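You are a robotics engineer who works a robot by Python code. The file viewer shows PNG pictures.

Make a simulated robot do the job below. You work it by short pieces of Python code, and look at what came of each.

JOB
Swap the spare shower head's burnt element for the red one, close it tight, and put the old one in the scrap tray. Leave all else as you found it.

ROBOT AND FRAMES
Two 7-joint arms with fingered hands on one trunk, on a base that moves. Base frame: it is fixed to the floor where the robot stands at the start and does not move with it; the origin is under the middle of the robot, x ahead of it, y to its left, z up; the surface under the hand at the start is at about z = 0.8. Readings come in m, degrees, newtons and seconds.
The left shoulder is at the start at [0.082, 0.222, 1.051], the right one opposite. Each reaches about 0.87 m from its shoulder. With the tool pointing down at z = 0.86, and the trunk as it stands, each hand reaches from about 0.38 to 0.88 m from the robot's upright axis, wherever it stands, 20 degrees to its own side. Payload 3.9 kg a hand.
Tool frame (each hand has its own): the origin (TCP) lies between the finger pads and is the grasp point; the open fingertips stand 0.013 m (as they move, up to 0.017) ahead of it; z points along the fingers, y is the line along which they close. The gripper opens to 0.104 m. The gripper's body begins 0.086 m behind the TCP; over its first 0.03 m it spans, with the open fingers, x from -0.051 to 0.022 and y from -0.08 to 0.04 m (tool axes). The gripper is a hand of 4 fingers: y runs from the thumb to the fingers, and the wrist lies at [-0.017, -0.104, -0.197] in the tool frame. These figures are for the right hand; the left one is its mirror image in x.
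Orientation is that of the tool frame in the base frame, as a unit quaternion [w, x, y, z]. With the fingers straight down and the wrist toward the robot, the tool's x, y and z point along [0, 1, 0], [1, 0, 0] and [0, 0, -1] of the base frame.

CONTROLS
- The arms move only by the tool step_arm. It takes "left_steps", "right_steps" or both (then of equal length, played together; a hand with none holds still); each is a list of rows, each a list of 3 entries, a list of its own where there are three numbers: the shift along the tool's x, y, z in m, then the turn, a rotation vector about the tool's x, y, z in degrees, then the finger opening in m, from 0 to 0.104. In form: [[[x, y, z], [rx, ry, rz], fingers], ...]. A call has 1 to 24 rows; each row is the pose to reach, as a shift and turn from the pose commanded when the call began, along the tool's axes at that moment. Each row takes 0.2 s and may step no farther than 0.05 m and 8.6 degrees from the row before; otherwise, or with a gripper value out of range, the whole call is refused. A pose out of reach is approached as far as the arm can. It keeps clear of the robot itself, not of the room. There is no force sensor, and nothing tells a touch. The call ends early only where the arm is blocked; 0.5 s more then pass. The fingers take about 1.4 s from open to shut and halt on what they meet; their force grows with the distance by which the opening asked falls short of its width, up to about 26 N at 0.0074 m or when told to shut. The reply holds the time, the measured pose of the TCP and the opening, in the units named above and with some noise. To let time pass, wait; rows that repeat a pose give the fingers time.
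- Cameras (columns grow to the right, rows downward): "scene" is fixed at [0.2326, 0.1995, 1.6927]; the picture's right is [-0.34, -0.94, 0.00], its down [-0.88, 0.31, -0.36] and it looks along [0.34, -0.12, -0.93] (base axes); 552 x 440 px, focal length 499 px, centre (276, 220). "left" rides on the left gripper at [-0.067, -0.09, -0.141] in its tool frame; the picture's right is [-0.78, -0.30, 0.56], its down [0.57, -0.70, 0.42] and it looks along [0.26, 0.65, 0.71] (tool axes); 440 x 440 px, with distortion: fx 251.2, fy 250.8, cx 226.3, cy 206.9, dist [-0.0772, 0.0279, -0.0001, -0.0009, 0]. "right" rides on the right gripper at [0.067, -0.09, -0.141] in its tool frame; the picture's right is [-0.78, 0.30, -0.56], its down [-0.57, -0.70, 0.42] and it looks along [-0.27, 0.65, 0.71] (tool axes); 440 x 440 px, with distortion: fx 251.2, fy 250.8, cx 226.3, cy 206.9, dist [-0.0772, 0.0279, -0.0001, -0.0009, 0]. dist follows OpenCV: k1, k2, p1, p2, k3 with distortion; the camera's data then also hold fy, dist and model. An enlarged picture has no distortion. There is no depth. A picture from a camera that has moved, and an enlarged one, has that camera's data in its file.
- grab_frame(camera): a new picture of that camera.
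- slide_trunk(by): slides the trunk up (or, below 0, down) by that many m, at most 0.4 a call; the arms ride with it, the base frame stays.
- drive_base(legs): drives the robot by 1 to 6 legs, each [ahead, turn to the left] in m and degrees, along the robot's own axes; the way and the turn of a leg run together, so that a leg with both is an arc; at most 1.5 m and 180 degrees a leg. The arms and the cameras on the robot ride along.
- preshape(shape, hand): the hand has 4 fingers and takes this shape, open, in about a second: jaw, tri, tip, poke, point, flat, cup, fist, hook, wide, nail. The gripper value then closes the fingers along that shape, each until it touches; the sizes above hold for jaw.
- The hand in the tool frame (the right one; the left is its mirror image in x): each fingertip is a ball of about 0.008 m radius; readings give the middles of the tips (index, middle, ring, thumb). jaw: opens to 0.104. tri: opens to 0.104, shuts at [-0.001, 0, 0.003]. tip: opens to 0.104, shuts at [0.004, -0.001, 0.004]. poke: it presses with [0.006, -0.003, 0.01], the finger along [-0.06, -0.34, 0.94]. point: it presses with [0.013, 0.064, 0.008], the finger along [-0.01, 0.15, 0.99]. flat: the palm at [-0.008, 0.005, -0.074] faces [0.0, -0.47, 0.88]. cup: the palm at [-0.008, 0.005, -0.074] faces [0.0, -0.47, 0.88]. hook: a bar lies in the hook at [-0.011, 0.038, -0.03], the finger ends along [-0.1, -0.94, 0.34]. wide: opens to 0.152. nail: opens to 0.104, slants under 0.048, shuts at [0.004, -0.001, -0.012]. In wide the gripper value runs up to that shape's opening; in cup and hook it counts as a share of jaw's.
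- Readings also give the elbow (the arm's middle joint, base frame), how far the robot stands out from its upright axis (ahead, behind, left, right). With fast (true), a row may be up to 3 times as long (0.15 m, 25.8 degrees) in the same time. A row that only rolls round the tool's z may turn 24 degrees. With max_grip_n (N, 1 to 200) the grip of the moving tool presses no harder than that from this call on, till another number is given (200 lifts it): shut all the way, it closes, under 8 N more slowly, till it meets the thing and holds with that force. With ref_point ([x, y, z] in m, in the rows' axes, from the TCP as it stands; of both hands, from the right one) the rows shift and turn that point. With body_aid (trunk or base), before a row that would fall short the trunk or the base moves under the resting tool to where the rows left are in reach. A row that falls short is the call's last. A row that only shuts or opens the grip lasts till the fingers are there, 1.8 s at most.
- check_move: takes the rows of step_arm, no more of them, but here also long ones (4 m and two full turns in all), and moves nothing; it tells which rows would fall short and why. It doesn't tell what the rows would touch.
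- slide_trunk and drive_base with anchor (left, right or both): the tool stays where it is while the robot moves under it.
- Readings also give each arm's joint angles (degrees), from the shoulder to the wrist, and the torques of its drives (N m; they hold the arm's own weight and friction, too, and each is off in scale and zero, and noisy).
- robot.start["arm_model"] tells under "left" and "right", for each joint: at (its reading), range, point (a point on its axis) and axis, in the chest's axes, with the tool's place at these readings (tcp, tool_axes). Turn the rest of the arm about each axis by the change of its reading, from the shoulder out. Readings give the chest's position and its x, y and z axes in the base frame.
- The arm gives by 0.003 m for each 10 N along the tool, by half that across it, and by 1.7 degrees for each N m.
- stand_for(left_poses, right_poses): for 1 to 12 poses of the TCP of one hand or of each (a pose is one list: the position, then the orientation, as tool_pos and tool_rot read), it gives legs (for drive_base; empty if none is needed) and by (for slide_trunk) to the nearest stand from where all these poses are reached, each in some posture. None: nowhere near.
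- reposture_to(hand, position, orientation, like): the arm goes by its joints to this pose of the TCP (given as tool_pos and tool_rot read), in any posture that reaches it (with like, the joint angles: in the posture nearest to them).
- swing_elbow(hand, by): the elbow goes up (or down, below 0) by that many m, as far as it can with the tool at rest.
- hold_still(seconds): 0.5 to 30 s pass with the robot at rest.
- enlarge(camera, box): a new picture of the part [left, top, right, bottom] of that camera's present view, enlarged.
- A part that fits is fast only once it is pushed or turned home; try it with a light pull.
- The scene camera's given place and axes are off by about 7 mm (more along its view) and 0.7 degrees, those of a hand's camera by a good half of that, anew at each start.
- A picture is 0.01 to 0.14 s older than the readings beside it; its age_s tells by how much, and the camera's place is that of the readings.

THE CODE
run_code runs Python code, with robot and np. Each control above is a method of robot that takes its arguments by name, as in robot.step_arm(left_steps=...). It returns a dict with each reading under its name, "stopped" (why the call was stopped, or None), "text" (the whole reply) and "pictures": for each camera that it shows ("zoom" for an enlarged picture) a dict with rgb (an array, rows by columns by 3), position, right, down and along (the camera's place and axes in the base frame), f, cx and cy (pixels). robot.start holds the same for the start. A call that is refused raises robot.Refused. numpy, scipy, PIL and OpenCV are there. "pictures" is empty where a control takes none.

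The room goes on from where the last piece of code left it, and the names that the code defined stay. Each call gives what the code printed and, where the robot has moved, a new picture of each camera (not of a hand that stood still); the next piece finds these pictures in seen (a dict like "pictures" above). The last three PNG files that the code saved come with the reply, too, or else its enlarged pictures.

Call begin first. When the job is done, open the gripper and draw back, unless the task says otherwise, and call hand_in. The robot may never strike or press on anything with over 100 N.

Request:
begin()

```text
The code runs in /workdir/runs/start0.
time_s: 0.0
left_tool_pos: [0.5111, 0.3267, 1.0636]
left_tool_rot: [-0.001, 0.707, 0.707, 0.0]
left_grip_width: 0.1034
left_shape: jaw
left_fingertips: [[-0.012, 0.0587, 0.003], [0.0099, 0.0602, 0.0043], [0.0347, 0.06, -0.0009], [-0.0004, -0.0596, 0.0011]]
left_joint angles: [36.6, 67.2, 7.2, 123.2, 70.0, -108.3, 38.0]
left_joint torques: [10.71, 8.25, 6.56, 0.7, -1.02, 0.54, 0.08]
left_elbow: [0.2154, 0.4739, 0.9928]
right_tool_pos: [0.4919, -0.1151, 1.0782]
right_tool_rot: [0.0, 0.707, 0.707, 0.0]
right_grip_width: 0.1037
right_shape: jaw
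right_fingertips: [[0.0117, 0.0589, 0.0028], [-0.0105, 0.0595, 0.0046], [-0.035, 0.0591, 0.0002], [-0.0002, -0.0604, 0.0013]]
right_joint angles: [82.1, 68.1, -37.2, 108.9, -102.2, 101.3, -125.8]
right_joint torques: [14.56, 3.84, 7.86, -2.68, 0.06, -0.46, 0.06]
right_elbow: [0.2885, -0.4207, 1.123]
trunk travel left (down, up): [-0.5, 0.44]
robot x, y, heading: [0.0009, 0.0012, 0.1]
stands out: [0.588, 0.235, 0.554, 0.498]
chest position: [-0.0002, -0.0011, 1.0464]
chest axes: [[1.0, 0.0, -0.0002], [0.0, 1.0, -0.0001], [0.0002, 0.0001, 1.0]]
at 0 s; pictures: scene, right, left
```

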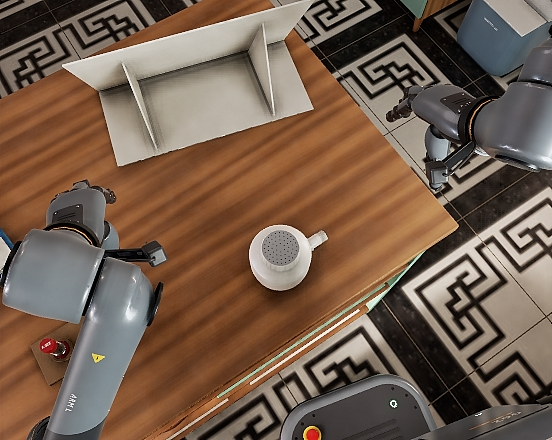

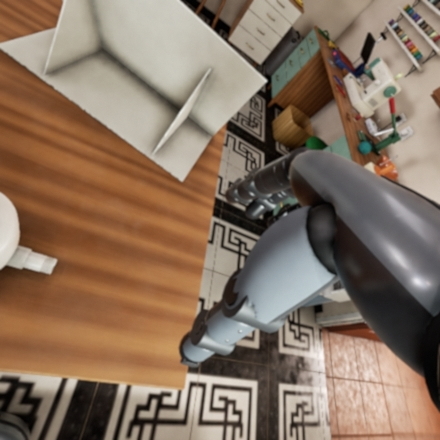

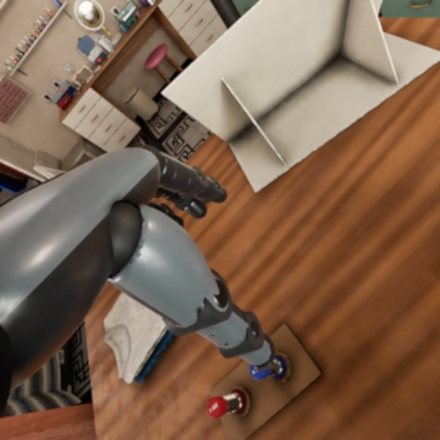

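```python
from PIL import Image
import cv2
print(robot.start.keys())
print(robot.start['arm_model'])
for k,v in robot.start['pictures'].items():
    print(k,{a:b for a,b in v.items() if a!='rgb'})
r=robot.enlarge(camera='scene',box=[230,205,340,305])
print(r['text'])
r=robot.enlarge(camera='scene',box=[0,300,120,410])
r=robot.enlarge(camera='left',box=[190,310,330,440])
```

```text
dict_keys(['stopped', 'text', 'time_s', 'left_tool_pos', 'left_tool_rot', 'left_grip_width', 'left_shape', 'left_fingertips', 'left_joint angles', 'left_joint torques', 'left_elbow', 'right_tool_pos', 'right_tool_rot', 'right_grip_width', 'right_shape', 'right_fingertips', 'right_joint angles', 'right_joint torques', 'right_elbow', 'trunk travel left (down, up)', 'robot x, y, heading', 'stands out', 'chest position', 'chest axes', 'pictures', 'arm_model'])
{'left': {'at': [36.63, 67.18, 7.19, 123.16, 69.98, -108.28, 38.03], 'range': [[-66.0, 170.0], [-23.0, 147.0], [-147.0, 147.0], [2.0, 144.0], [-164.0, 164.0], [-115.0, 115.0], [-172.0, 172.0]], 'point': [[0.0698, 0.1535, 0.0001], [0.0821, 0.2218, 0.004], [0.1154, 0.2985, -0.0191], [0.215, 0.4739, -0.0533], [0.2812, 0.4302, 0.0273], [0.4062, 0.3431, 0.2125], [0.4393, 0.3431, 0.1685]], 'axis': [[0.0, -0.9553, -0.2956], [0.8024, -0.1763, 0.5701], [-0.3836, -0.8842, 0.2664], [0.5539, -0.4512, -0.6997], [-0.4087, 0.5848, -0.7007], [-0.4919, -0.7878, -0.3706], [-0.6018, 0.0, 0.7987]], 'slides': [False, False, False, False, False, False, False], 'tcp': [0.5106, 0.3263, 0.0159], 'tool_axes': [[-0.0001, 1.0, -0.0001], [1.0, 0.0001, -0.0001], [-0.0001, -0.0001, -1.0]]}, 'right': {'at': [82.13, 68.1, -37.19, 108.87, -102.16, 101.25, -125.82], 'range': [[-66.0, 170.0], [-23.0, 147.0], [-147.0, 147.0], [2.0, 144.0], [-164.0, 164.0], [-115.0, 115.0], [-172.0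, 172.0]], 'point': [[0.0698, -0.1536, 0.0001], [0.0902, -0.2179, 0.017], [0.1444, -0.2844, 0.0298], [0.2879, -0.4224, 0.0768], [0.3482, -0.3518, 0.1412], [0.3873, -0.1314, 0.2273], [0.4205, -0.1314, 0.1834]], 'axis': [[0.0, -0.9554, 0.2955], [-0.1368, -0.2927, -0.9464], [0.6246, -0.767, 0.1469], [-0.5299, -0.278, 0.8012], [0.3409, 0.7952, 0.5014], [-0.6475, 0.5853, -0.4881], [0.6019, 0.0, -0.7985]], 'slides': [False, False, False, False, False, False, False], 'tcp': [0.4918, -0.1146, 0.0308], 'tool_axes': [[0.0, 1.0, 0.0], [1.0, 0.0, 0.0002], [0.0002, 0.0, -1.0]]}}
scene {'position': array([0.2326, 0.1995, 1.6927]), 'right': array([-0.3363, -0.9418,  0.    ]), 'down': array([-0.8784,  0.3136, -0.3607]), 'along': array([ 0.3397, -0.1213, -0.9327]), 'f': 499.3, 'cx': 276.0, 'cy': 220.0, 'age_s': 0.03}
right {'position': array([ 0.4029, -0.0481,  1.2201]), 'right': array([ 0.2973, -0.7754,  0.5571]), 'down': array([-0.7021, -0.573 , -0.4228]), 'along': array([ 0.647 , -0.2655, -0.7148]), 'f': 251.2, 'cx': 226.3, 'cy': 206.9, 'fy': 250.8, 'dist': array([-0.0772,  0.0279, -0.0001, -0.0009,  0.    ]), 'model': 'radial', 'age_s': 0.015}
left {'position': array([0.4204, 0.2589, 1.2029]), 'right': array([-0.2976, -0.7758, -0.5564]), 'down': array([-0.7014,  0.5731, -0.4237]), 'along': array([ 0.6476,  0.2642, -0.7147]), 'f': 251.2, 'cx': 226.3, 'cy': 206.9, 'fy': 250.8, 'dist': array([-0.0772,  0.0279, -0.0001, -0.0009,  0.    ]), 'model': 'radial', 'age_s': 0.018}
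4.40 times; it has an f, cx and cy of its own
at 0 s; pictures: 002_zoom.png, 003_zoom.png, 004_zoom.png
```

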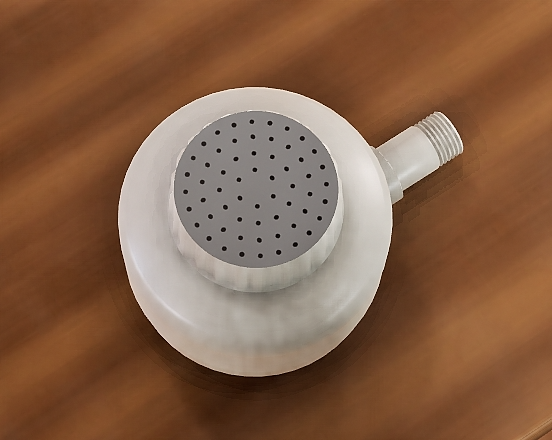

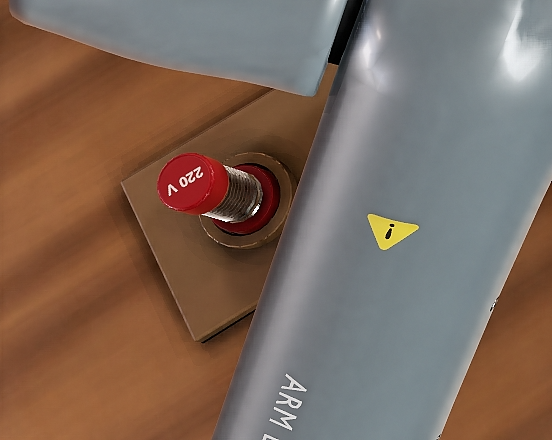

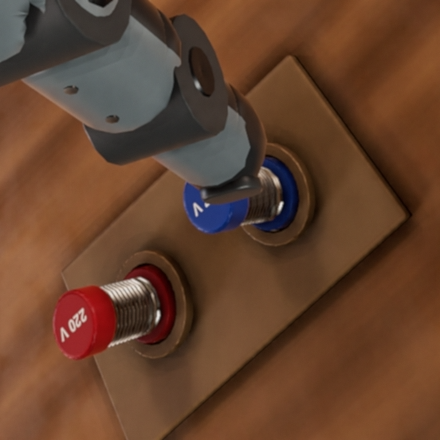

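```python
from scipy.spatial.transform import Rotation as Rot
np.set_printoptions(precision=4,suppress=True,linewidth=160)
def ray(p,u,v):
    if 'dist' in p and p.get('dist') is not None:
        K=np.array([[p['f'],0,p['cx']],[0,p.get('fy',p['f']),p['cy']],[0,0,1]])
        x,y=cv2.undistortPoints(np.array([[[u,v]]],float),K,np.array(p['dist'],float))[0,0]
    else:
        x=(u-p['cx'])/p['f']; y=(v-p['cy'])/p.get('fy',p['f'])
    d=np.array(p['along'])+x*np.array(p['right'])+y*np.array(p['down'])
    return np.array(p['position'],float),d/np.linalg.norm(d)
def onz(p,u,v,z):
    o,d=ray(p,u,v); return o+d*(z-o[2])/d[2]
def tri(*obs):
    A=np.zeros((3,3));b=np.zeros(3);rs=[]
    for p,u,v in obs:
        o,d=ray(p,u,v);M=np.eye(3)-np.outer(d,d);A+=M;b+=M@o;rs.append((o,M))
    x=np.linalg.solve(A,b)
    return x,[round(float(np.linalg.norm(M@(x-o))),4) for o,M in rs]
def proj(p,X):
    X=np.atleast_2d(X)-np.array(p['position'])
    c=np.stack([X@p['right'],X@p['down'],X@p['along']],1)
    x=c[:,0]/c[:,2];y=c[:,1]/c[:,2]
    if 'dist' in p and p.get('dist') is not None:
        k1,k2,p1,p2,k3=p['dist'];r2=x*x+y*y;f=1+k1*r2+k2*r2*r2+k3*r2**3
        x,y=x*f+2*p1*x*y+p2*(r2+2*x*x),y*f+p1*(r2+2*y*y)+2*p2*x*y
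    return np.stack([p['f']*x+p['cx'],p.get('fy',p['f'])*y+p['cy']],1)
S0=robot.start['pictures']
print('red top',tri((S0['scene'],47,345),(S0['left'],214,406)))
print('pipe end',tri((S0['scene'],322,236),(S0['right'],55,266)))
print('table corner',tri((S0['scene'],458,226),(S0['right'],184,389)))
print('white corner r',tri((S0['scene'],313,109),(S0['right'],182,181)))
print('white corner l',tri((S0['scene'],118,166),(S0['left'],256,192)))
print('white top l',tri((S0['scene'],62,66),(S0['left'],163,93)))
print('cap',[onz(S0['scene'],281,248,z) for z in (0.85,0.88,0.9,0.92)])
for uv in [(458,226),(150,436),(277,5)]: print(onz(S0['scene'],*uv,0.8))
for uv in [(105,320),(130,382),(170,335),(130,290)]: print('cloth',onz(S0['left'],*uv,0.8))
```

```text
red top (array([0.4497, 0.5104, 0.8705]), [0.0034, 0.0034])
pipe end (array([0.5047, 0.0052, 0.7684]), [0.0025, 0.0025])
table corner (array([ 0.4259, -0.2383,  0.8202]), [0.0078, 0.0078])
white corner r (array([ 0.7863, -0.0853,  0.7731]), [0.0042, 0.0042])
white corner l (array([0.7824, 0.34  , 0.7848]), [0.0045, 0.0045])
white top l (array([0.8119, 0.3374, 1.0627]), [0.0045, 0.0045])
cap [array([0.4865, 0.0994, 0.85  ]), array([0.4774, 0.103 , 0.88  ]), array([0.4714, 0.1054, 0.9   ]), array([0.4654, 0.1078, 0.92  ])]
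[ 0.4294 -0.2395  0.8   ]
[0.2691 0.4062 0.8   ]
[ 1.0563 -0.097   0.8   ]
cloth [0.7184 0.8399 0.8   ]
cloth [0.5494 0.7568 0.8   ]
cloth [0.5945 0.6281 0.8   ]
cloth [0.7519 0.737  0.8   ]
at 0 s; pictures: none, as the robot has not moved
```

```python
from scipy.spatial.transform import Slerp
ST={'r':robot.start}
def upd(r):
    if 'left_tool_pos' in r: ST['r']=r
    if r.get('stopped'): print('STOPPED:',r['stopped'])
    return r
def q2R(q): return Rot.from_quat([q[1],q[2],q[3],q[0]]).as_matrix()
def R2q(R):
    q=Rot.from_matrix(R).as_quat(); return [float(q[3]),float(q[0]),float(q[1]),float(q[2])]
def pose(h):
    r=ST['r']; return np.array(r[h+'_tool_pos'],float),q2R(r[h+'_tool_rot'])
GR={'left':0.104,'right':0.104}
CMD={h:pose(h) for h in ('left','right')}
RD=np.array([[0,1,0],[1,0,0],[0,0,-1.]])
def Rz(a): return Rot.from_euler('z',a,degrees=True).as_matrix()
def Rx(a): return Rot.from_euler('x',a,degrees=True).as_matrix()
def Ry(a): return Rot.from_euler('y',a,degrees=True).as_matrix()
def path(h,p,R=None,g=None,ds=0.035,da=7,n=None,start=None):
    p0,R0=start if start is not None else CMD[h]
    if R is None:R=R0
    if p is None:p=p0
    p=np.array(p,float)
    rv=Rot.from_matrix(R0.T@R).as_rotvec()
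    if n is None:n=int(max(1,np.ceil(np.linalg.norm(p-p0)/ds),np.ceil(np.degrees(np.linalg.norm(rv))/da)))
    if g is None:g=GR[h]
    return [(p0+(p-p0)*i/n,R0@Rot.from_rotvec(rv*i/n).as_matrix(),g) for i in range(1,n+1)]
def rows(h,W):
    p0,R0=CMD[h]
    return [[(R0.T@(p-p0)).tolist(),Rot.from_matrix(R0.T@R).as_rotvec(degrees=True).tolist(),float(g)] for p,R,g in W]
def show(hs=('left','right')):
    r=ST['r']
    for h in hs:
        p,R=pose(h);pc,Rc=CMD[h]
        print(h,'pos',p,'err mm',np.round((p-pc)*1000,1),'rot err',np.round(Rot.from_matrix(R@Rc.T).as_rotvec(degrees=True),1),'grip',r[h+'_grip_width'],'\n   q',r[h+'_joint angles'],'tau',r[h+'_joint torques'],'elbow',r[h+'_elbow'])
def play(left=None,right=None,verbose=True,**kw):
    D={h:W for h,W in (('left',left),('right',right)) if W}
    n=max(len(W) for W in D.values())
    for h in D: D[h]=D[h]+[D[h][-1]]*(n-len(D[h]))
    for i in range(0,n,24):
        a={h+'_steps':rows(h,W[i:i+24]) for h,W in D.items()}
        r=upd(robot.step_arm(**a,**kw))
        bad=False
        for h,W in D.items():
            w=W[i:i+24][-1];CMD[h]=(w[0],w[1]);GR[h]=w[2]
            p,R=pose(h)
            if r.get('stopped') or 'short' in r['text']: bad=True
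        if bad:
            print(r['text'])
            for h in D: CMD[h]=pose(h)
            break
    if verbose: show(tuple(D))
    return r
def go(h,p=None,R=None,g=None,ds=0.035,da=7,n=None,**kw):
    return play(**{h:path(h,p,R,g,ds,da,n)},**kw)
def sync():
    for h in CMD: CMD[h]=pose(h)
def check(h,W):
    r=robot.check_move(**{h+'_steps':rows(h,W)}); print(r['text']); return r
check('left',path('left',[0.45,0.58,1.12],Rz(20)@RD))
r=go('left',[0.45,0.58,1.12],Rz(20)@RD)
print(r['text'])
```

```text
every row is in reach
left fingertips at the last pose, as now bent (base frame): [[0.509, 0.589, 1.116], [0.502, 0.611, 1.115], [0.494, 0.633, 1.119], [0.393, 0.559, 1.118]]
left pos [0.4509 0.5799 1.1176] err mm [ 0.9 -0.1 -2.4] rot err [-0.4 -0.4  0.1] grip 0.1034 
   q [12.7, 85.4, 35.4, 96.4, 73.4, -103.6, 20.6] tau [6.59, 13.65, 6.87, 1.71, -0.98, 0.58, 0.14] elbow [0.1165, 0.5137, 1.0495]
time_s: 2.1
left_tool_pos: [0.4509, 0.5799, 1.1176]
left_tool_rot: [0.005, 0.573, 0.82, -0.001]
left_grip_width: 0.1034
left_shape: jaw
left_fingertips: [[-0.012, 0.0587, 0.003], [0.0099, 0.0602, 0.0043], [0.0347, 0.06, -0.0009], [-0.0004, -0.0596, 0.0011]]
left_joint angles: [12.7, 85.4, 35.4, 96.4, 73.4, -103.6, 20.6]
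left_joint torques: [6.59, 13.65, 6.87, 1.71, -0.98, 0.58, 0.14]
left_elbow: [0.1165, 0.5137, 1.0495]
right_tool_pos: [0.4921, -0.1149, 1.078]
right_tool_rot: [0.0, 0.707, 0.707, 0.0]
right_grip_width: 0.1037
right_shape: jaw
right_fingertips: [[0.0117, 0.0589, 0.0028], [-0.0105, 0.0595, 0.0046], [-0.0345, 0.0602, -0.0009], [-0.0002, -0.0604, 0.0013]]
right_joint angles: [82.1, 68.1, -37.3, 108.9, -102.2, 101.2, -125.8]
right_joint torques: [15.03, 3.57, 7.66, -2.66, 0.05, -0.4, 0.02]
right_elbow: [0.2885, -0.4207, 1.123]
left joints allow a turn about the tool's z of: [70.0, -120.0]
trunk travel left (down, up): [-0.5, 0.44]
robot x, y, heading: [0.0009, 0.0012, 0.1]
stands out: [0.57, 0.235, 0.646, 0.498]
chest position: [-0.0002, -0.0009, 1.0466]
chest axes: [[1.0, 0.0, -0.0002], [0.0, 1.0, -0.0003], [0.0002, 0.0003, 1.0]]
at 2 s; pictures: scene, left
```

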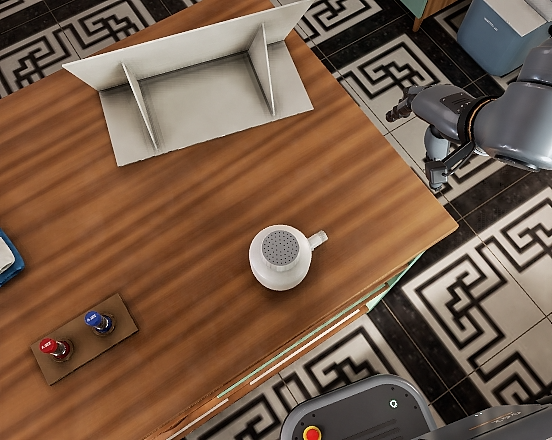

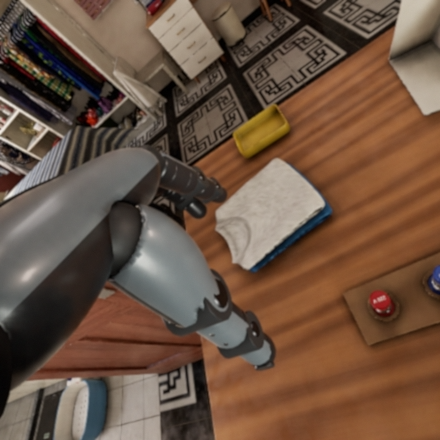

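```python
L1=seen['left'];SC1=seen['scene']
robot.enlarge(camera='left',box=[215,85,315,185])
robot.enlarge(camera='scene',box=[50,0,330,190])
robot.enlarge(camera='scene',box=[20,285,150,395])
for uv in [(232,134),(276,104),(290,128),(245,160)]: print(onz(L1,*uv,0.82))
print('red top',tri((SC1,47,345),(S0['left'],214,406),(L1,379,300)))
```

```text
[0.9494 0.7487 0.82  ]
[0.9814 0.6049 0.82  ]
[0.8698 0.582  0.82  ]
[0.8297 0.7119 0.82  ]
red top (array([0.447 , 0.5033, 0.8817]), [0.005, 0.0031, 0.0021])
at 2 s; pictures: 008_zoom.png, 009_zoom.png, 010_zoom.png
```

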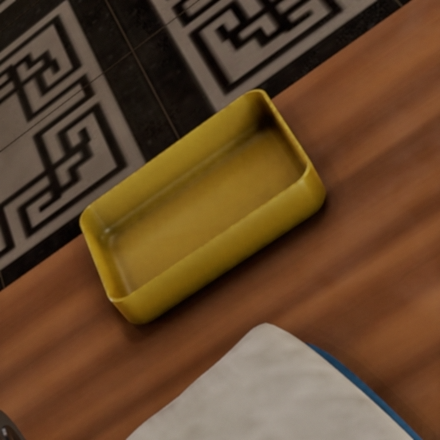

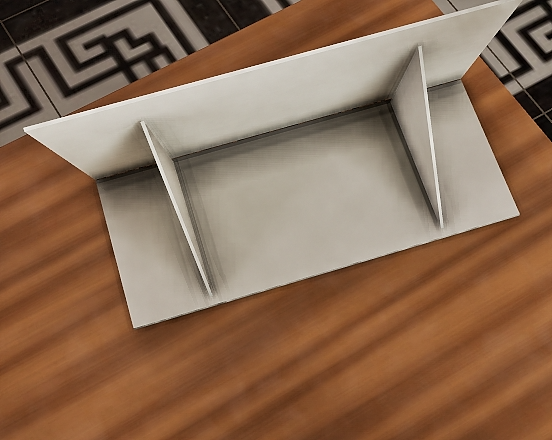

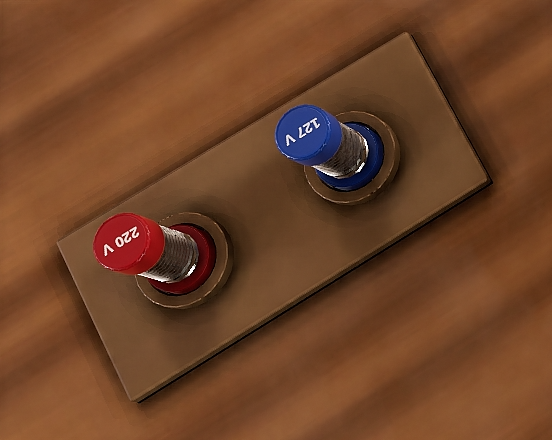

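```python
W=path('left',[0.62,0.62,1.25],Rz(-35)@RD)
check('left',W)
r=play(left=W)
L2=r['pictures']['left']
```

```text
left hand would fall short: row 5, 6, 7, 8 (row 5: the arm is stretched; short by 0.008 m and 2.0 degrees; no clear posture reaches the last pose from here; it does with the base 0.1 m ahead and 0.0 to the left and the trunk moved by 0.3; with body_aid the robot looks for a place from which the rows are in reach)
left fingertips at the last pose, as now bent (base frame): [[0.661, 0.576, 1.246], [0.675, 0.595, 1.245], [0.689, 0.614, 1.249], [0.57, 0.654, 1.248]]
time_s: 4.2
left_tool_pos: [0.5491, 0.6034, 1.1945]
left_tool_rot: [0.001, 0.777, 0.63, 0.0]
left_grip_width: 0.1034
left_shape: jaw
left_fingertips: [[-0.012, 0.0587, 0.003], [0.0099, 0.0602, 0.0043], [0.0347, 0.06, -0.0009], [-0.0004, -0.0596, 0.0011]]
left_joint angles: [104.6, 72.0, -35.0, 23.7, 69.8, -102.9, -34.7]
left_joint torques: [12.05, -0.46, 1.87, 6.09, -0.25, 0.53, 0.16]
left_elbow: [0.258, 0.411, 1.2042]
left hand out of reach, approached as far as the arm can: row 5 (row 5: the arm is stretched; short by 0.009 m and 2.0 degrees)
right_tool_pos: [0.4921, -0.115, 1.0779]
right_tool_rot: [0.0, 0.707, 0.707, 0.0]
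right_grip_width: 0.1037
right_shape: jaw
right_fingertips: [[0.0117, 0.0589, 0.0028], [-0.0105, 0.0595, 0.0046], [-0.0345, 0.0602, -0.0009], [-0.0002, -0.0604, 0.0013]]
right_joint angles: [82.1, 68.1, -37.3, 108.9, -102.2, 101.2, -125.8]
right_joint torques: [14.75, 3.86, 7.96, -2.74, 0.07, -0.44, 0.05]
right_elbow: [0.2885, -0.4207, 1.123]
left joints allow a turn about the tool's z of: [0.0, -120.0]
trunk travel left (down, up): [-0.5, 0.44]
robot x, y, heading: [0.0009, 0.0012, 0.1]
stands out: [0.628, 0.235, 0.69, 0.498]
chest position: [-0.0002, -0.001, 1.0465]
chest axes: [[1.0, 0.0, -0.0002], [0.0, 1.0, -0.0001], [0.0002, 0.0001, 1.0]]
left pos [0.5491 0.6034 1.1945] err mm [0. 0. 0.] rot err [0. 0. 0.] grip 0.1034 
   q [104.6, 72.0, -35.0, 23.7, 69.8, -102.9, -34.7] tau [12.05, -0.46, 1.87, 6.09, -0.25, 0.53, 0.16] elbow [0.258, 0.411, 1.2042]
Traceback (most recent call last):
  File "code5", line 5, in <module>
    L2=r['pictures']['left']
       ~~~~~~~~~~~~~^^^^^^^^
KeyError: 'left'
at 4 s; pictures: scene, left
```

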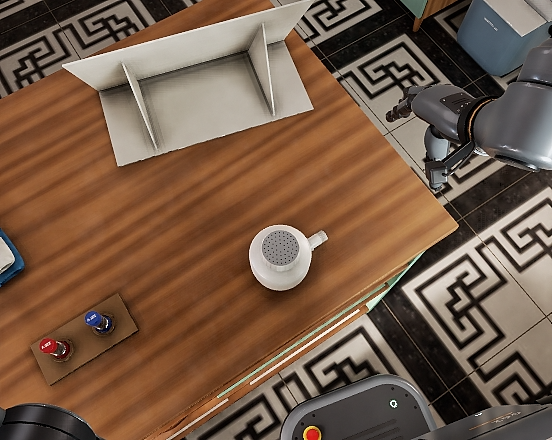

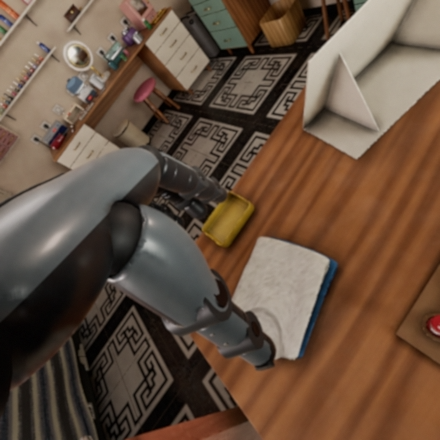

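```python
L2=seen['left']
def reach(h,W):
    if len(W)>24:
        idx=np.linspace(0,len(W)-1,24).round().astype(int); W=[W[i] for i in idx]
    t=robot.check_move(**{h+'_steps':rows(h,W)})['text']
    ok=t.startswith('every row')
    if not ok: print(t.split('\n')[0])
    return ok
def sgo(h,p=None,R=None,g=None,ds=0.035,da=7,n=None,**kw):
    W=path(h,p,R,g,ds,da,n)
    if not reach(h,W): raise RuntimeError('not reachable')
    return play(**{h:W},**kw)
def camtool(h):
    p=robot.start['pictures'][h];t=np.array(robot.start[h+'_tool_pos']);R=q2R(robot.start[h+'_tool_rot'])
    return R.T@(p['position']-t),R.T@np.stack([p['right'],p['down'],p['along']],1)
CT={h:camtool(h) for h in ('left','right')}
print(CT)
def lookpos(h,X,R,d,uv):
    c,Rc=CT[h]
    v=np.array([(uv[0]-226.3)/251.2,(uv[1]-206.9)/250.8,1]);v/=np.linalg.norm(v)
    return np.array(X)-d*(R@Rc@v)-R@c
VIEWS=[]
def snap(cam,name=None):
    r=robot.grab_frame(camera=cam);p=dict(r['pictures'][cam]);p['cam']=cam
    p['tool']=pose(cam) if cam!='scene' else None
    VIEWS.append(p);return p
sgo('left',[0.45,0.45,1.08],Rz(-10)@RD)
H=np.array([0.48,0.10,0.85])
R=Rz(35)@RD
p=lookpos('right',H,R,0.27,(110,230));print(p)
sgo('right',p,R)
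R1=snap('right')
```

```text
{'left': (array([-0.0676, -0.0909, -0.1393]), array([[-0.7766,  0.5725,  0.2632],
       [-0.2968, -0.7008,  0.6486],
       [ 0.5557,  0.4255,  0.7142]])), 'right': (array([ 0.067 , -0.089 , -0.1419]), array([[-0.7754, -0.573 , -0.2655],
       [ 0.2973, -0.7021,  0.647 ],
       [-0.5571,  0.4228,  0.7148]]))}
left pos [0.4475 0.4504 1.0793] err mm [-2.5  0.4 -0.7] rot err [ 0.2 -0.3 -0.2] grip 0.1034 
   q [8.8, 78.0, 39.0, 114.7, 88.8, -101.9, 12.1] tau [7.06, 12.57, 6.74, 0.64, -0.68, 0.56, 0.1] elbow [0.1132, 0.5075, 1.0119]
[0.5081 0.0257 0.9551]
right pos [0.5069 0.0243 0.9547] err mm [-1.2 -1.4 -0.4] rot err [-0.1  0.1 -0.2] grip 0.1037 
   q [74.6, 49.8, -47.8, 104.9, -108.2, 78.6, -147.2] tau [16.36, 4.32, 9.54, -0.45, 0.4, -0.73, 0.09] elbow [0.3425, -0.3606, 1.0559]
at 8 s; pictures: scene, right, left
```

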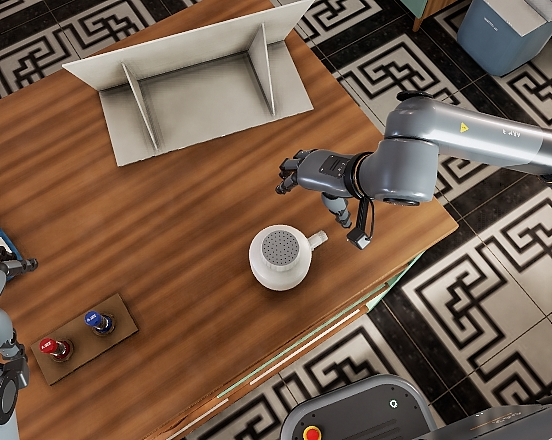

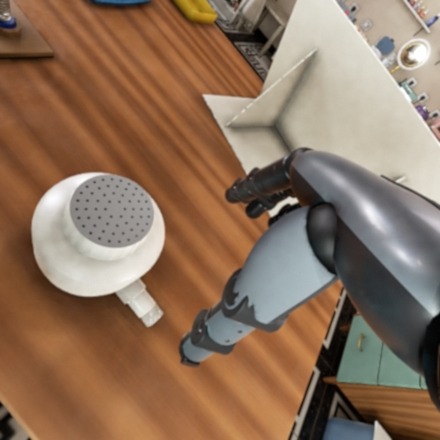

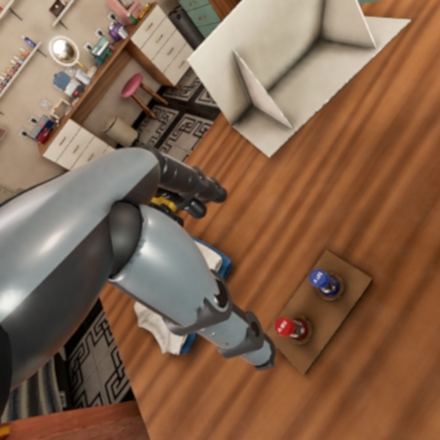

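```python
L3=snap('left')
Z1=robot.enlarge(camera='right',box=[15,160,185,330])['pictures']['zoom']
R=Rz(35)@Ry(-40)@RD
p=lookpos('right',H,R,0.24,(110,280));print(p, p+R@CT['right'][0])
W=path('right',p,R);print(reach('right',W))
R=Rz(20)@Ry(-40)@RD
p=lookpos('right',H,R,0.24,(110,280));print(p, p+R@CT['right'][0])
W=path('right',p,R);print(reach('right',W))
print(tri((SC1,281,248),(R1,112,210)))
```

```text
[0.4784 0.036  0.934 ] [ 0.3094 -0.0006  0.9855]
True
[0.4618 0.0386 0.934 ] [0.2891 0.047  0.9855]
True
(array([0.4737, 0.1043, 0.8901]), [0.0006, 0.0006])
at 8 s; pictures: scene, 021_zoom.png
```

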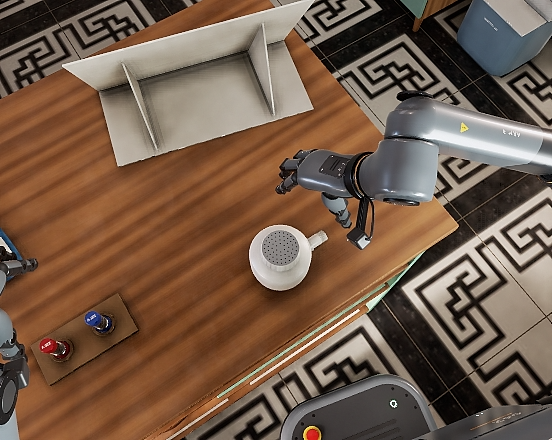

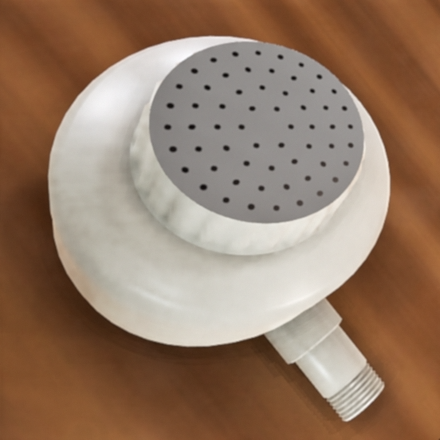

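```python
R=Rz(30)@Ry(-45)@RD
p=lookpos('right',H,R,0.27,(130,250));print(p, p+R@CT['right'][0], p+R@[0,-0.06,0])
sgo('right',p,R)
R2=snap('right')
uv=proj(R2,H)[0];print(uv)
Z2=robot.enlarge(camera='right',box=[int(uv[0]-85),int(uv[1]-85),int(uv[0]+85),int(uv[1]+85)])['pictures']['zoom']
```

```text
[0.4311 0.0136 0.9162] [ 0.2562 -0.01    0.9536] [ 0.3944 -0.0076  0.8738]
right hand would fall short: row 6, 7 (row 6: joint 4 at its end (1 is at the shoulder); short by 0.008 m and 4.0 degrees; the last pose is in reach with the trunk moved by 0.05 m; with body_aid the robot looks for a place from which the rows are in reach)
Traceback (most recent call last):
  File "code8", line 4, in <module>
    sgo('right',p,R)
    ~~~^^^^^^^^^^^^^
  File "code6", line 12, in sgo
    if not reach(h,W): raise RuntimeError('not reachable')
                       ^^^^^^^^^^^^^^^^^^^^^^^^^^^^^^^^^^^
RuntimeError: not reachable
at 8 s; pictures: scene
```

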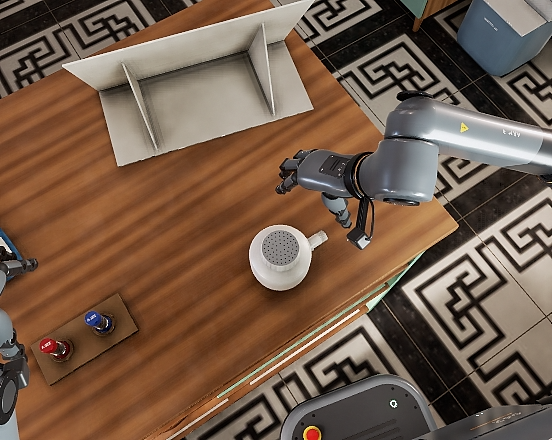

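```python
AM=robot.start['arm_model']
def fk(h,q,chest=None,all=False):
    m=AM[h];T=np.eye(4);pts=[]
    for i in range(7):
        a=np.array(m['axis'][i]);a=a/np.linalg.norm(a);pt=np.array(m['point'][i])
        pts.append(T[:3,:3]@pt+T[:3,3])
        Rj=Rot.from_rotvec(a*np.radians(q[i]-m['at'][i])).as_matrix()
        Tj=np.eye(4);Tj[:3,:3]=Rj;Tj[:3,3]=pt-Rj@pt
        T=T@Tj
    c=np.array(ST['r']['chest position']) if chest is None else np.array(chest)
    C=np.array(ST['r']['chest axes']).T
    p=T[:3,:3]@np.array(m['tcp'])+T[:3,3];R=T[:3,:3]@np.array(m['tool_axes']).T
    if all: return c+C@p,C@R,[c+C@x for x in pts]
    return c+C@p,C@R
for h in ('left','right'):
    p,R=fk(h,ST['r'][h+'_joint angles']);print(p,pose(h)[0],Rot.from_matrix(R@pose(h)[1].T).as_rotvec(degrees=True))
R=Rz(60)@Ry(-42)@RD
p=lookpos('right',H,R,0.27,(120,250));print(p, p+R@CT['right'][0], p+R@[0,-0.06,0])
sgo('right',p,R)
R2=snap('right')
uv=proj(R2,H)[0];print(uv)
Z2=robot.enlarge(camera='right',box=[int(uv[0]-85),int(uv[1]-85),int(uv[0]+85),int(uv[1]+85)])['pictures']['zoom']
```

```text
[0.4466 0.4504 1.0799] [0.4471 0.4502 1.0796] [-0.0665  0.0407 -0.0028]
[0.5064 0.0254 0.9557] [0.5069 0.0243 0.9547] [ 0.0078  0.024  -0.0182]
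[0.4903 0.0015 0.925 ] [ 0.3517 -0.1045  0.9709] [ 0.468  -0.0371  0.8849]
right pos [0.4911 0.0011 0.9247] err mm [ 0.8 -0.4 -0.3] rot err [0.3 0.1 0.1] grip 0.1037 
   q [86.8, 82.7, -90.8, 122.5, -121.5, -7.5, -142.9] tau [13.94, 2.95, 8.26, -1.68, 0.88, -0.79, 0.12] elbow [0.2352, -0.4598, 1.1319]
[120.2899 249.3816]
at 11 s; pictures: scene, right, 030_zoom.png
```

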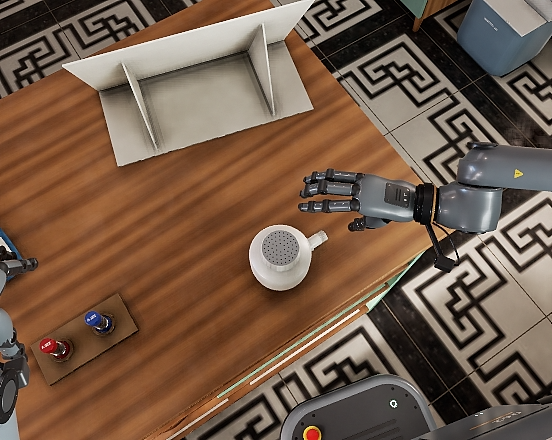

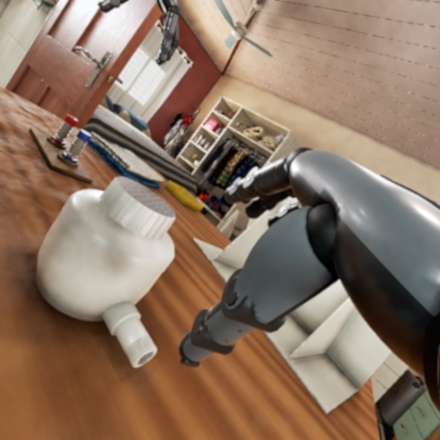

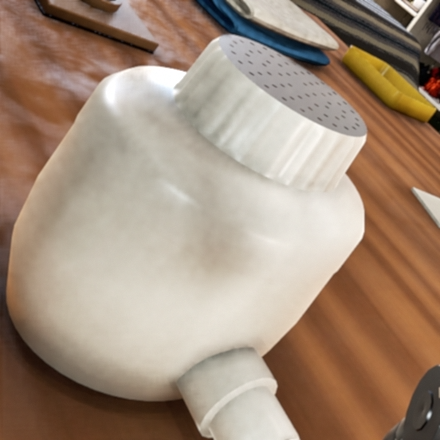

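```python
from scipy.optimize import least_squares
ZS=robot.enlarge(camera='scene',box=[235,210,335,300])['pictures']['zoom']
def greymask(p,seed):
    im=cv2.GaussianBlur(p['rgb'],(3,3),0).astype(int)
    return im
def holes(p,poly,thr=25):
    g=cv2.cvtColor(p['rgb'],cv2.COLOR_RGB2GRAY).astype(np.float32)
    bh=cv2.morphologyEx(g,cv2.MORPH_BLACKHAT,np.ones((11,11),np.uint8))
    m=np.zeros(g.shape,np.uint8);cv2.fillPoly(m,[np.int32(poly)],1)
    n,lab,st,ce=cv2.connectedComponentsWithStats(((bh>thr)&(m>0)).astype(np.uint8))
    out=[]
    for i in range(1,n):
        if st[i,4]>=3:
            ys,xs=np.nonzero(lab==i);w=bh[ys,xs];out.append([(xs*w).sum()/w.sum(),(ys*w).sum()/w.sum()])
    return np.array(out)
def circ(c,r,z,n=72):
    a=np.linspace(0,2*np.pi,n);return np.stack([c[0]+r*np.cos(a),c[1]+r*np.sin(a),np.full(n,z)],1)
C0=np.array([0.4737,0.1043,0.890])
hs={}
for n,p in (('Z1',Z1),('ZS',ZS)):
    h=holes(p,proj(p,circ(C0,0.031,C0[2])));hs[n]=h
    P=np.array([onz(p,*x,0.89) for x in h]);print(n,len(h),P.mean(0),np.sort(np.linalg.norm(P-P.mean(0),axis=1))[[0,5,-20,-1]])
# cap centre in three views
x,e=tri((Z1,256,131),(Z2,295,86),(ZS,*hs['ZS'].mean(0)));print(x,e)
x,e=tri((Z1,*proj(Z1,np.array([onz(Z1,*x,0.89) for x in hs['Z1']]).mean(0))[0]),(Z2,295,86));print(x,e)
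def overlay(p,curves,name,s=2):
    im=cv2.resize(p['rgb'],None,fx=s,fy=s,interpolation=cv2.INTER_CUBIC)
    cols=[(255,0,0),(0,200,0),(0,0,255),(255,0,255),(0,200,200),(255,160,0)]
    for i,c in enumerate(curves):
        uv=(proj(p,c)+0.5)*s-0.5
        if len(uv)==1: cv2.circle(im,tuple(np.int32(uv[0].round())),3,cols[i%6],1)
        else: cv2.polylines(im,[np.int32(uv*16)],False,cols[i%6],1,cv2.LINE_AA,4)
    Image.fromarray(im).save(name);return im
cv_=[circ(x,0.032,x[2]),circ(x,0.033,x[2]-0.022),circ(x,0.052,x[2]-0.04),circ(x,0.052,x[2]-0.10)]
overlay(Z1,cv_,'a.png');overlay(Z2,cv_,'b.png');overlay(ZS,cv_,'c.png')
```

```text
Z1 57 [0.4744 0.1047 0.89  ] [0.0066 0.0097 0.0282 0.0303]
ZS 75 [0.4721 0.1026 0.89  ] [0.0034 0.0103 0.0283 0.0315]
[0.4677 0.101  0.9078] [0.0037, 0.0033, 0.0038]
[0.4671 0.0966 0.9112] [0.0007, 0.0007]
at 11 s; pictures: a.png, b.png, c.png
```

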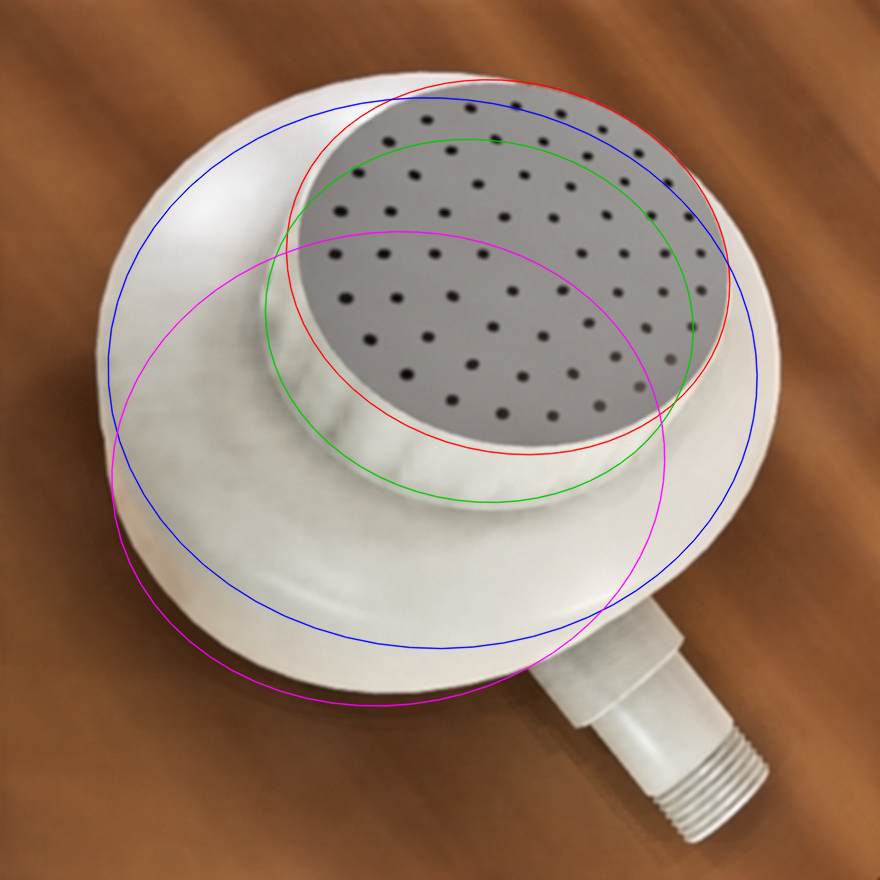

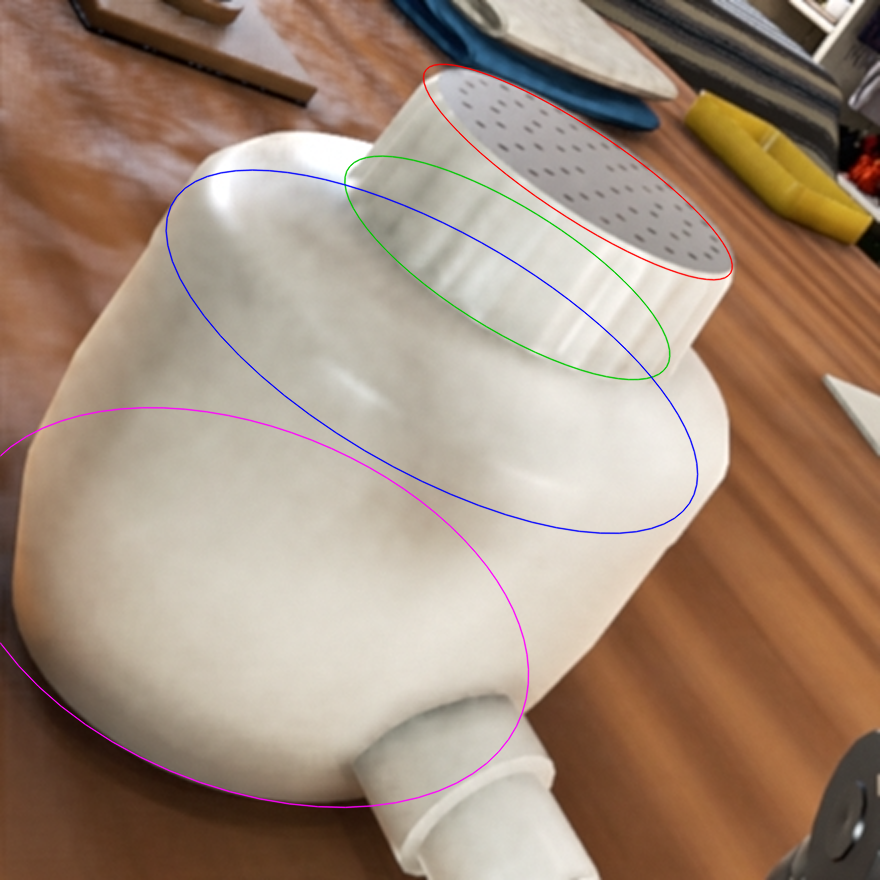

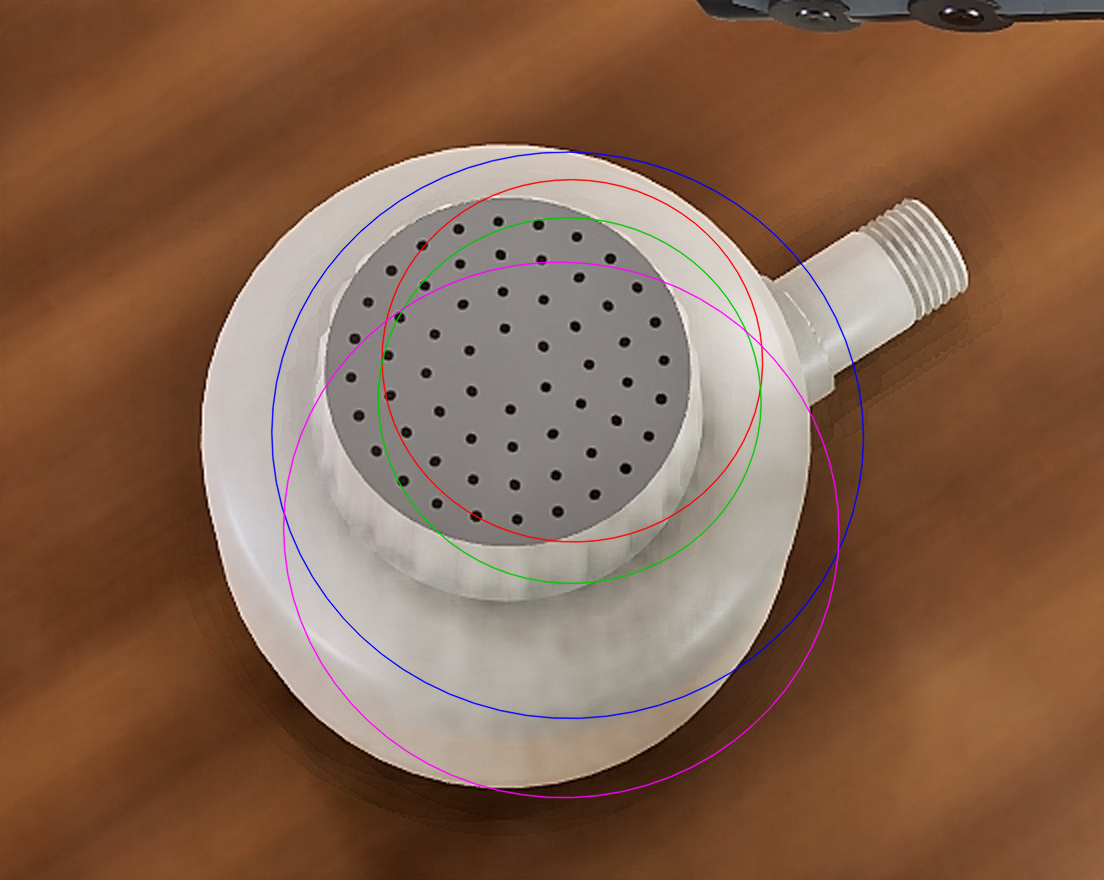

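```python
CAP=np.array([0.467,0.097,0.911])
CAL=[]
def zoomat(cam,X,half,keep=None):
    p=snap(cam);uv=proj(p,X)[0]
    d=np.linalg.norm(np.array(X)-p['position']);s=max(half/d*p['f'],37 if cam!='scene' else 46)
    W_,H_=p['rgb'].shape[1],p['rgb'].shape[0]
    s=min(s,H_/2-1)
    u=np.clip(uv[0],s,W_-s);v=np.clip(uv[1],s,H_-s)
    z=dict(robot.enlarge(camera=cam,box=[int(u-s),int(v-s),int(u+s),int(v+s)])['pictures']['zoom'])
    z['cam']=cam;z['tool']=p['tool'];z['full']=p
    if keep is not None: keep.append(z)
    return z
sgo('right',[0.49,0.0,1.0],verbose=False)
for az,pit,d,uv in [(70,-15,0.24,(100,200)),(85,10,0.30,(130,330)),(40,0,0.33,(150,90)),(0,10,0.22,(90,280)),(-30,0,0.26,(70,150)),(10,-15,0.32,(200,110))]:
    R=Rz(az)@Ry(pit)@RD
    p=lookpos('right',CAP,R,d,uv)
    low=min((p+R@np.array(t))[2] for t in ([0,-0.06,0.01],[0,0.06,0.01],[-0.04,0.06,0.01]))
    W=path('right',p,R)
    ok=low>0.93 and reach('right',W)
    print(az,p,round(low,3),ok)
    if ok:
        play(right=W,verbose=False);robot.hold_still(seconds=0.5);upd(robot.hold_still(seconds=0.5))
        zoomat('right',CAP,0.05,CAL)
Image.fromarray(np.hstack([z['rgb'] for z in CAL])).save('a.png')
```

```text
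70 [0.5449 0.0273 0.9719] 0.947 True
85 [0.4762 0.1624 1.049 ] 1.029 True
right hand would fall short: row 5, 6, 7, 8, 9 (row 5: joint 1, 5 at its end (1 is at the shoulder); short by 0.02 m and 3.0 degrees; another posture of the arm reaches the last pose; with body_aid the robot looks for a place from which the rows are in reach)
40 [ 0.4269 -0.1133  0.9672] 0.957 False
right hand would fall short: row 7, 8, 9, 10, 11, 12, 13 (row 7: the arm would meet the robot's body; short by 0.005 m and 3.0 degrees; another posture of the arm reaches the last pose; with body_aid the robot looks for a place from which the rows are in reach)
0 [0.5153 0.0322 0.9753] 0.955 False
right hand would fall short: row 4, 5, 6, 7, 8, 9, 10, 11, 12, 13, 14, 15, 16, 17 (row 4: joint 1, 5 at its end (1 is at the shoulder); short by 0.007 m and 3.0 degrees; another posture of the arm reaches the last pose; with body_aid the robot looks for a place from which the rows are in reach)
-30 [ 0.3563 -0.0033  0.9784] 0.968 False
10 [ 0.3045 -0.0109  0.9037] 0.879 False
at 17 s; pictures: scene, right, a.png
```

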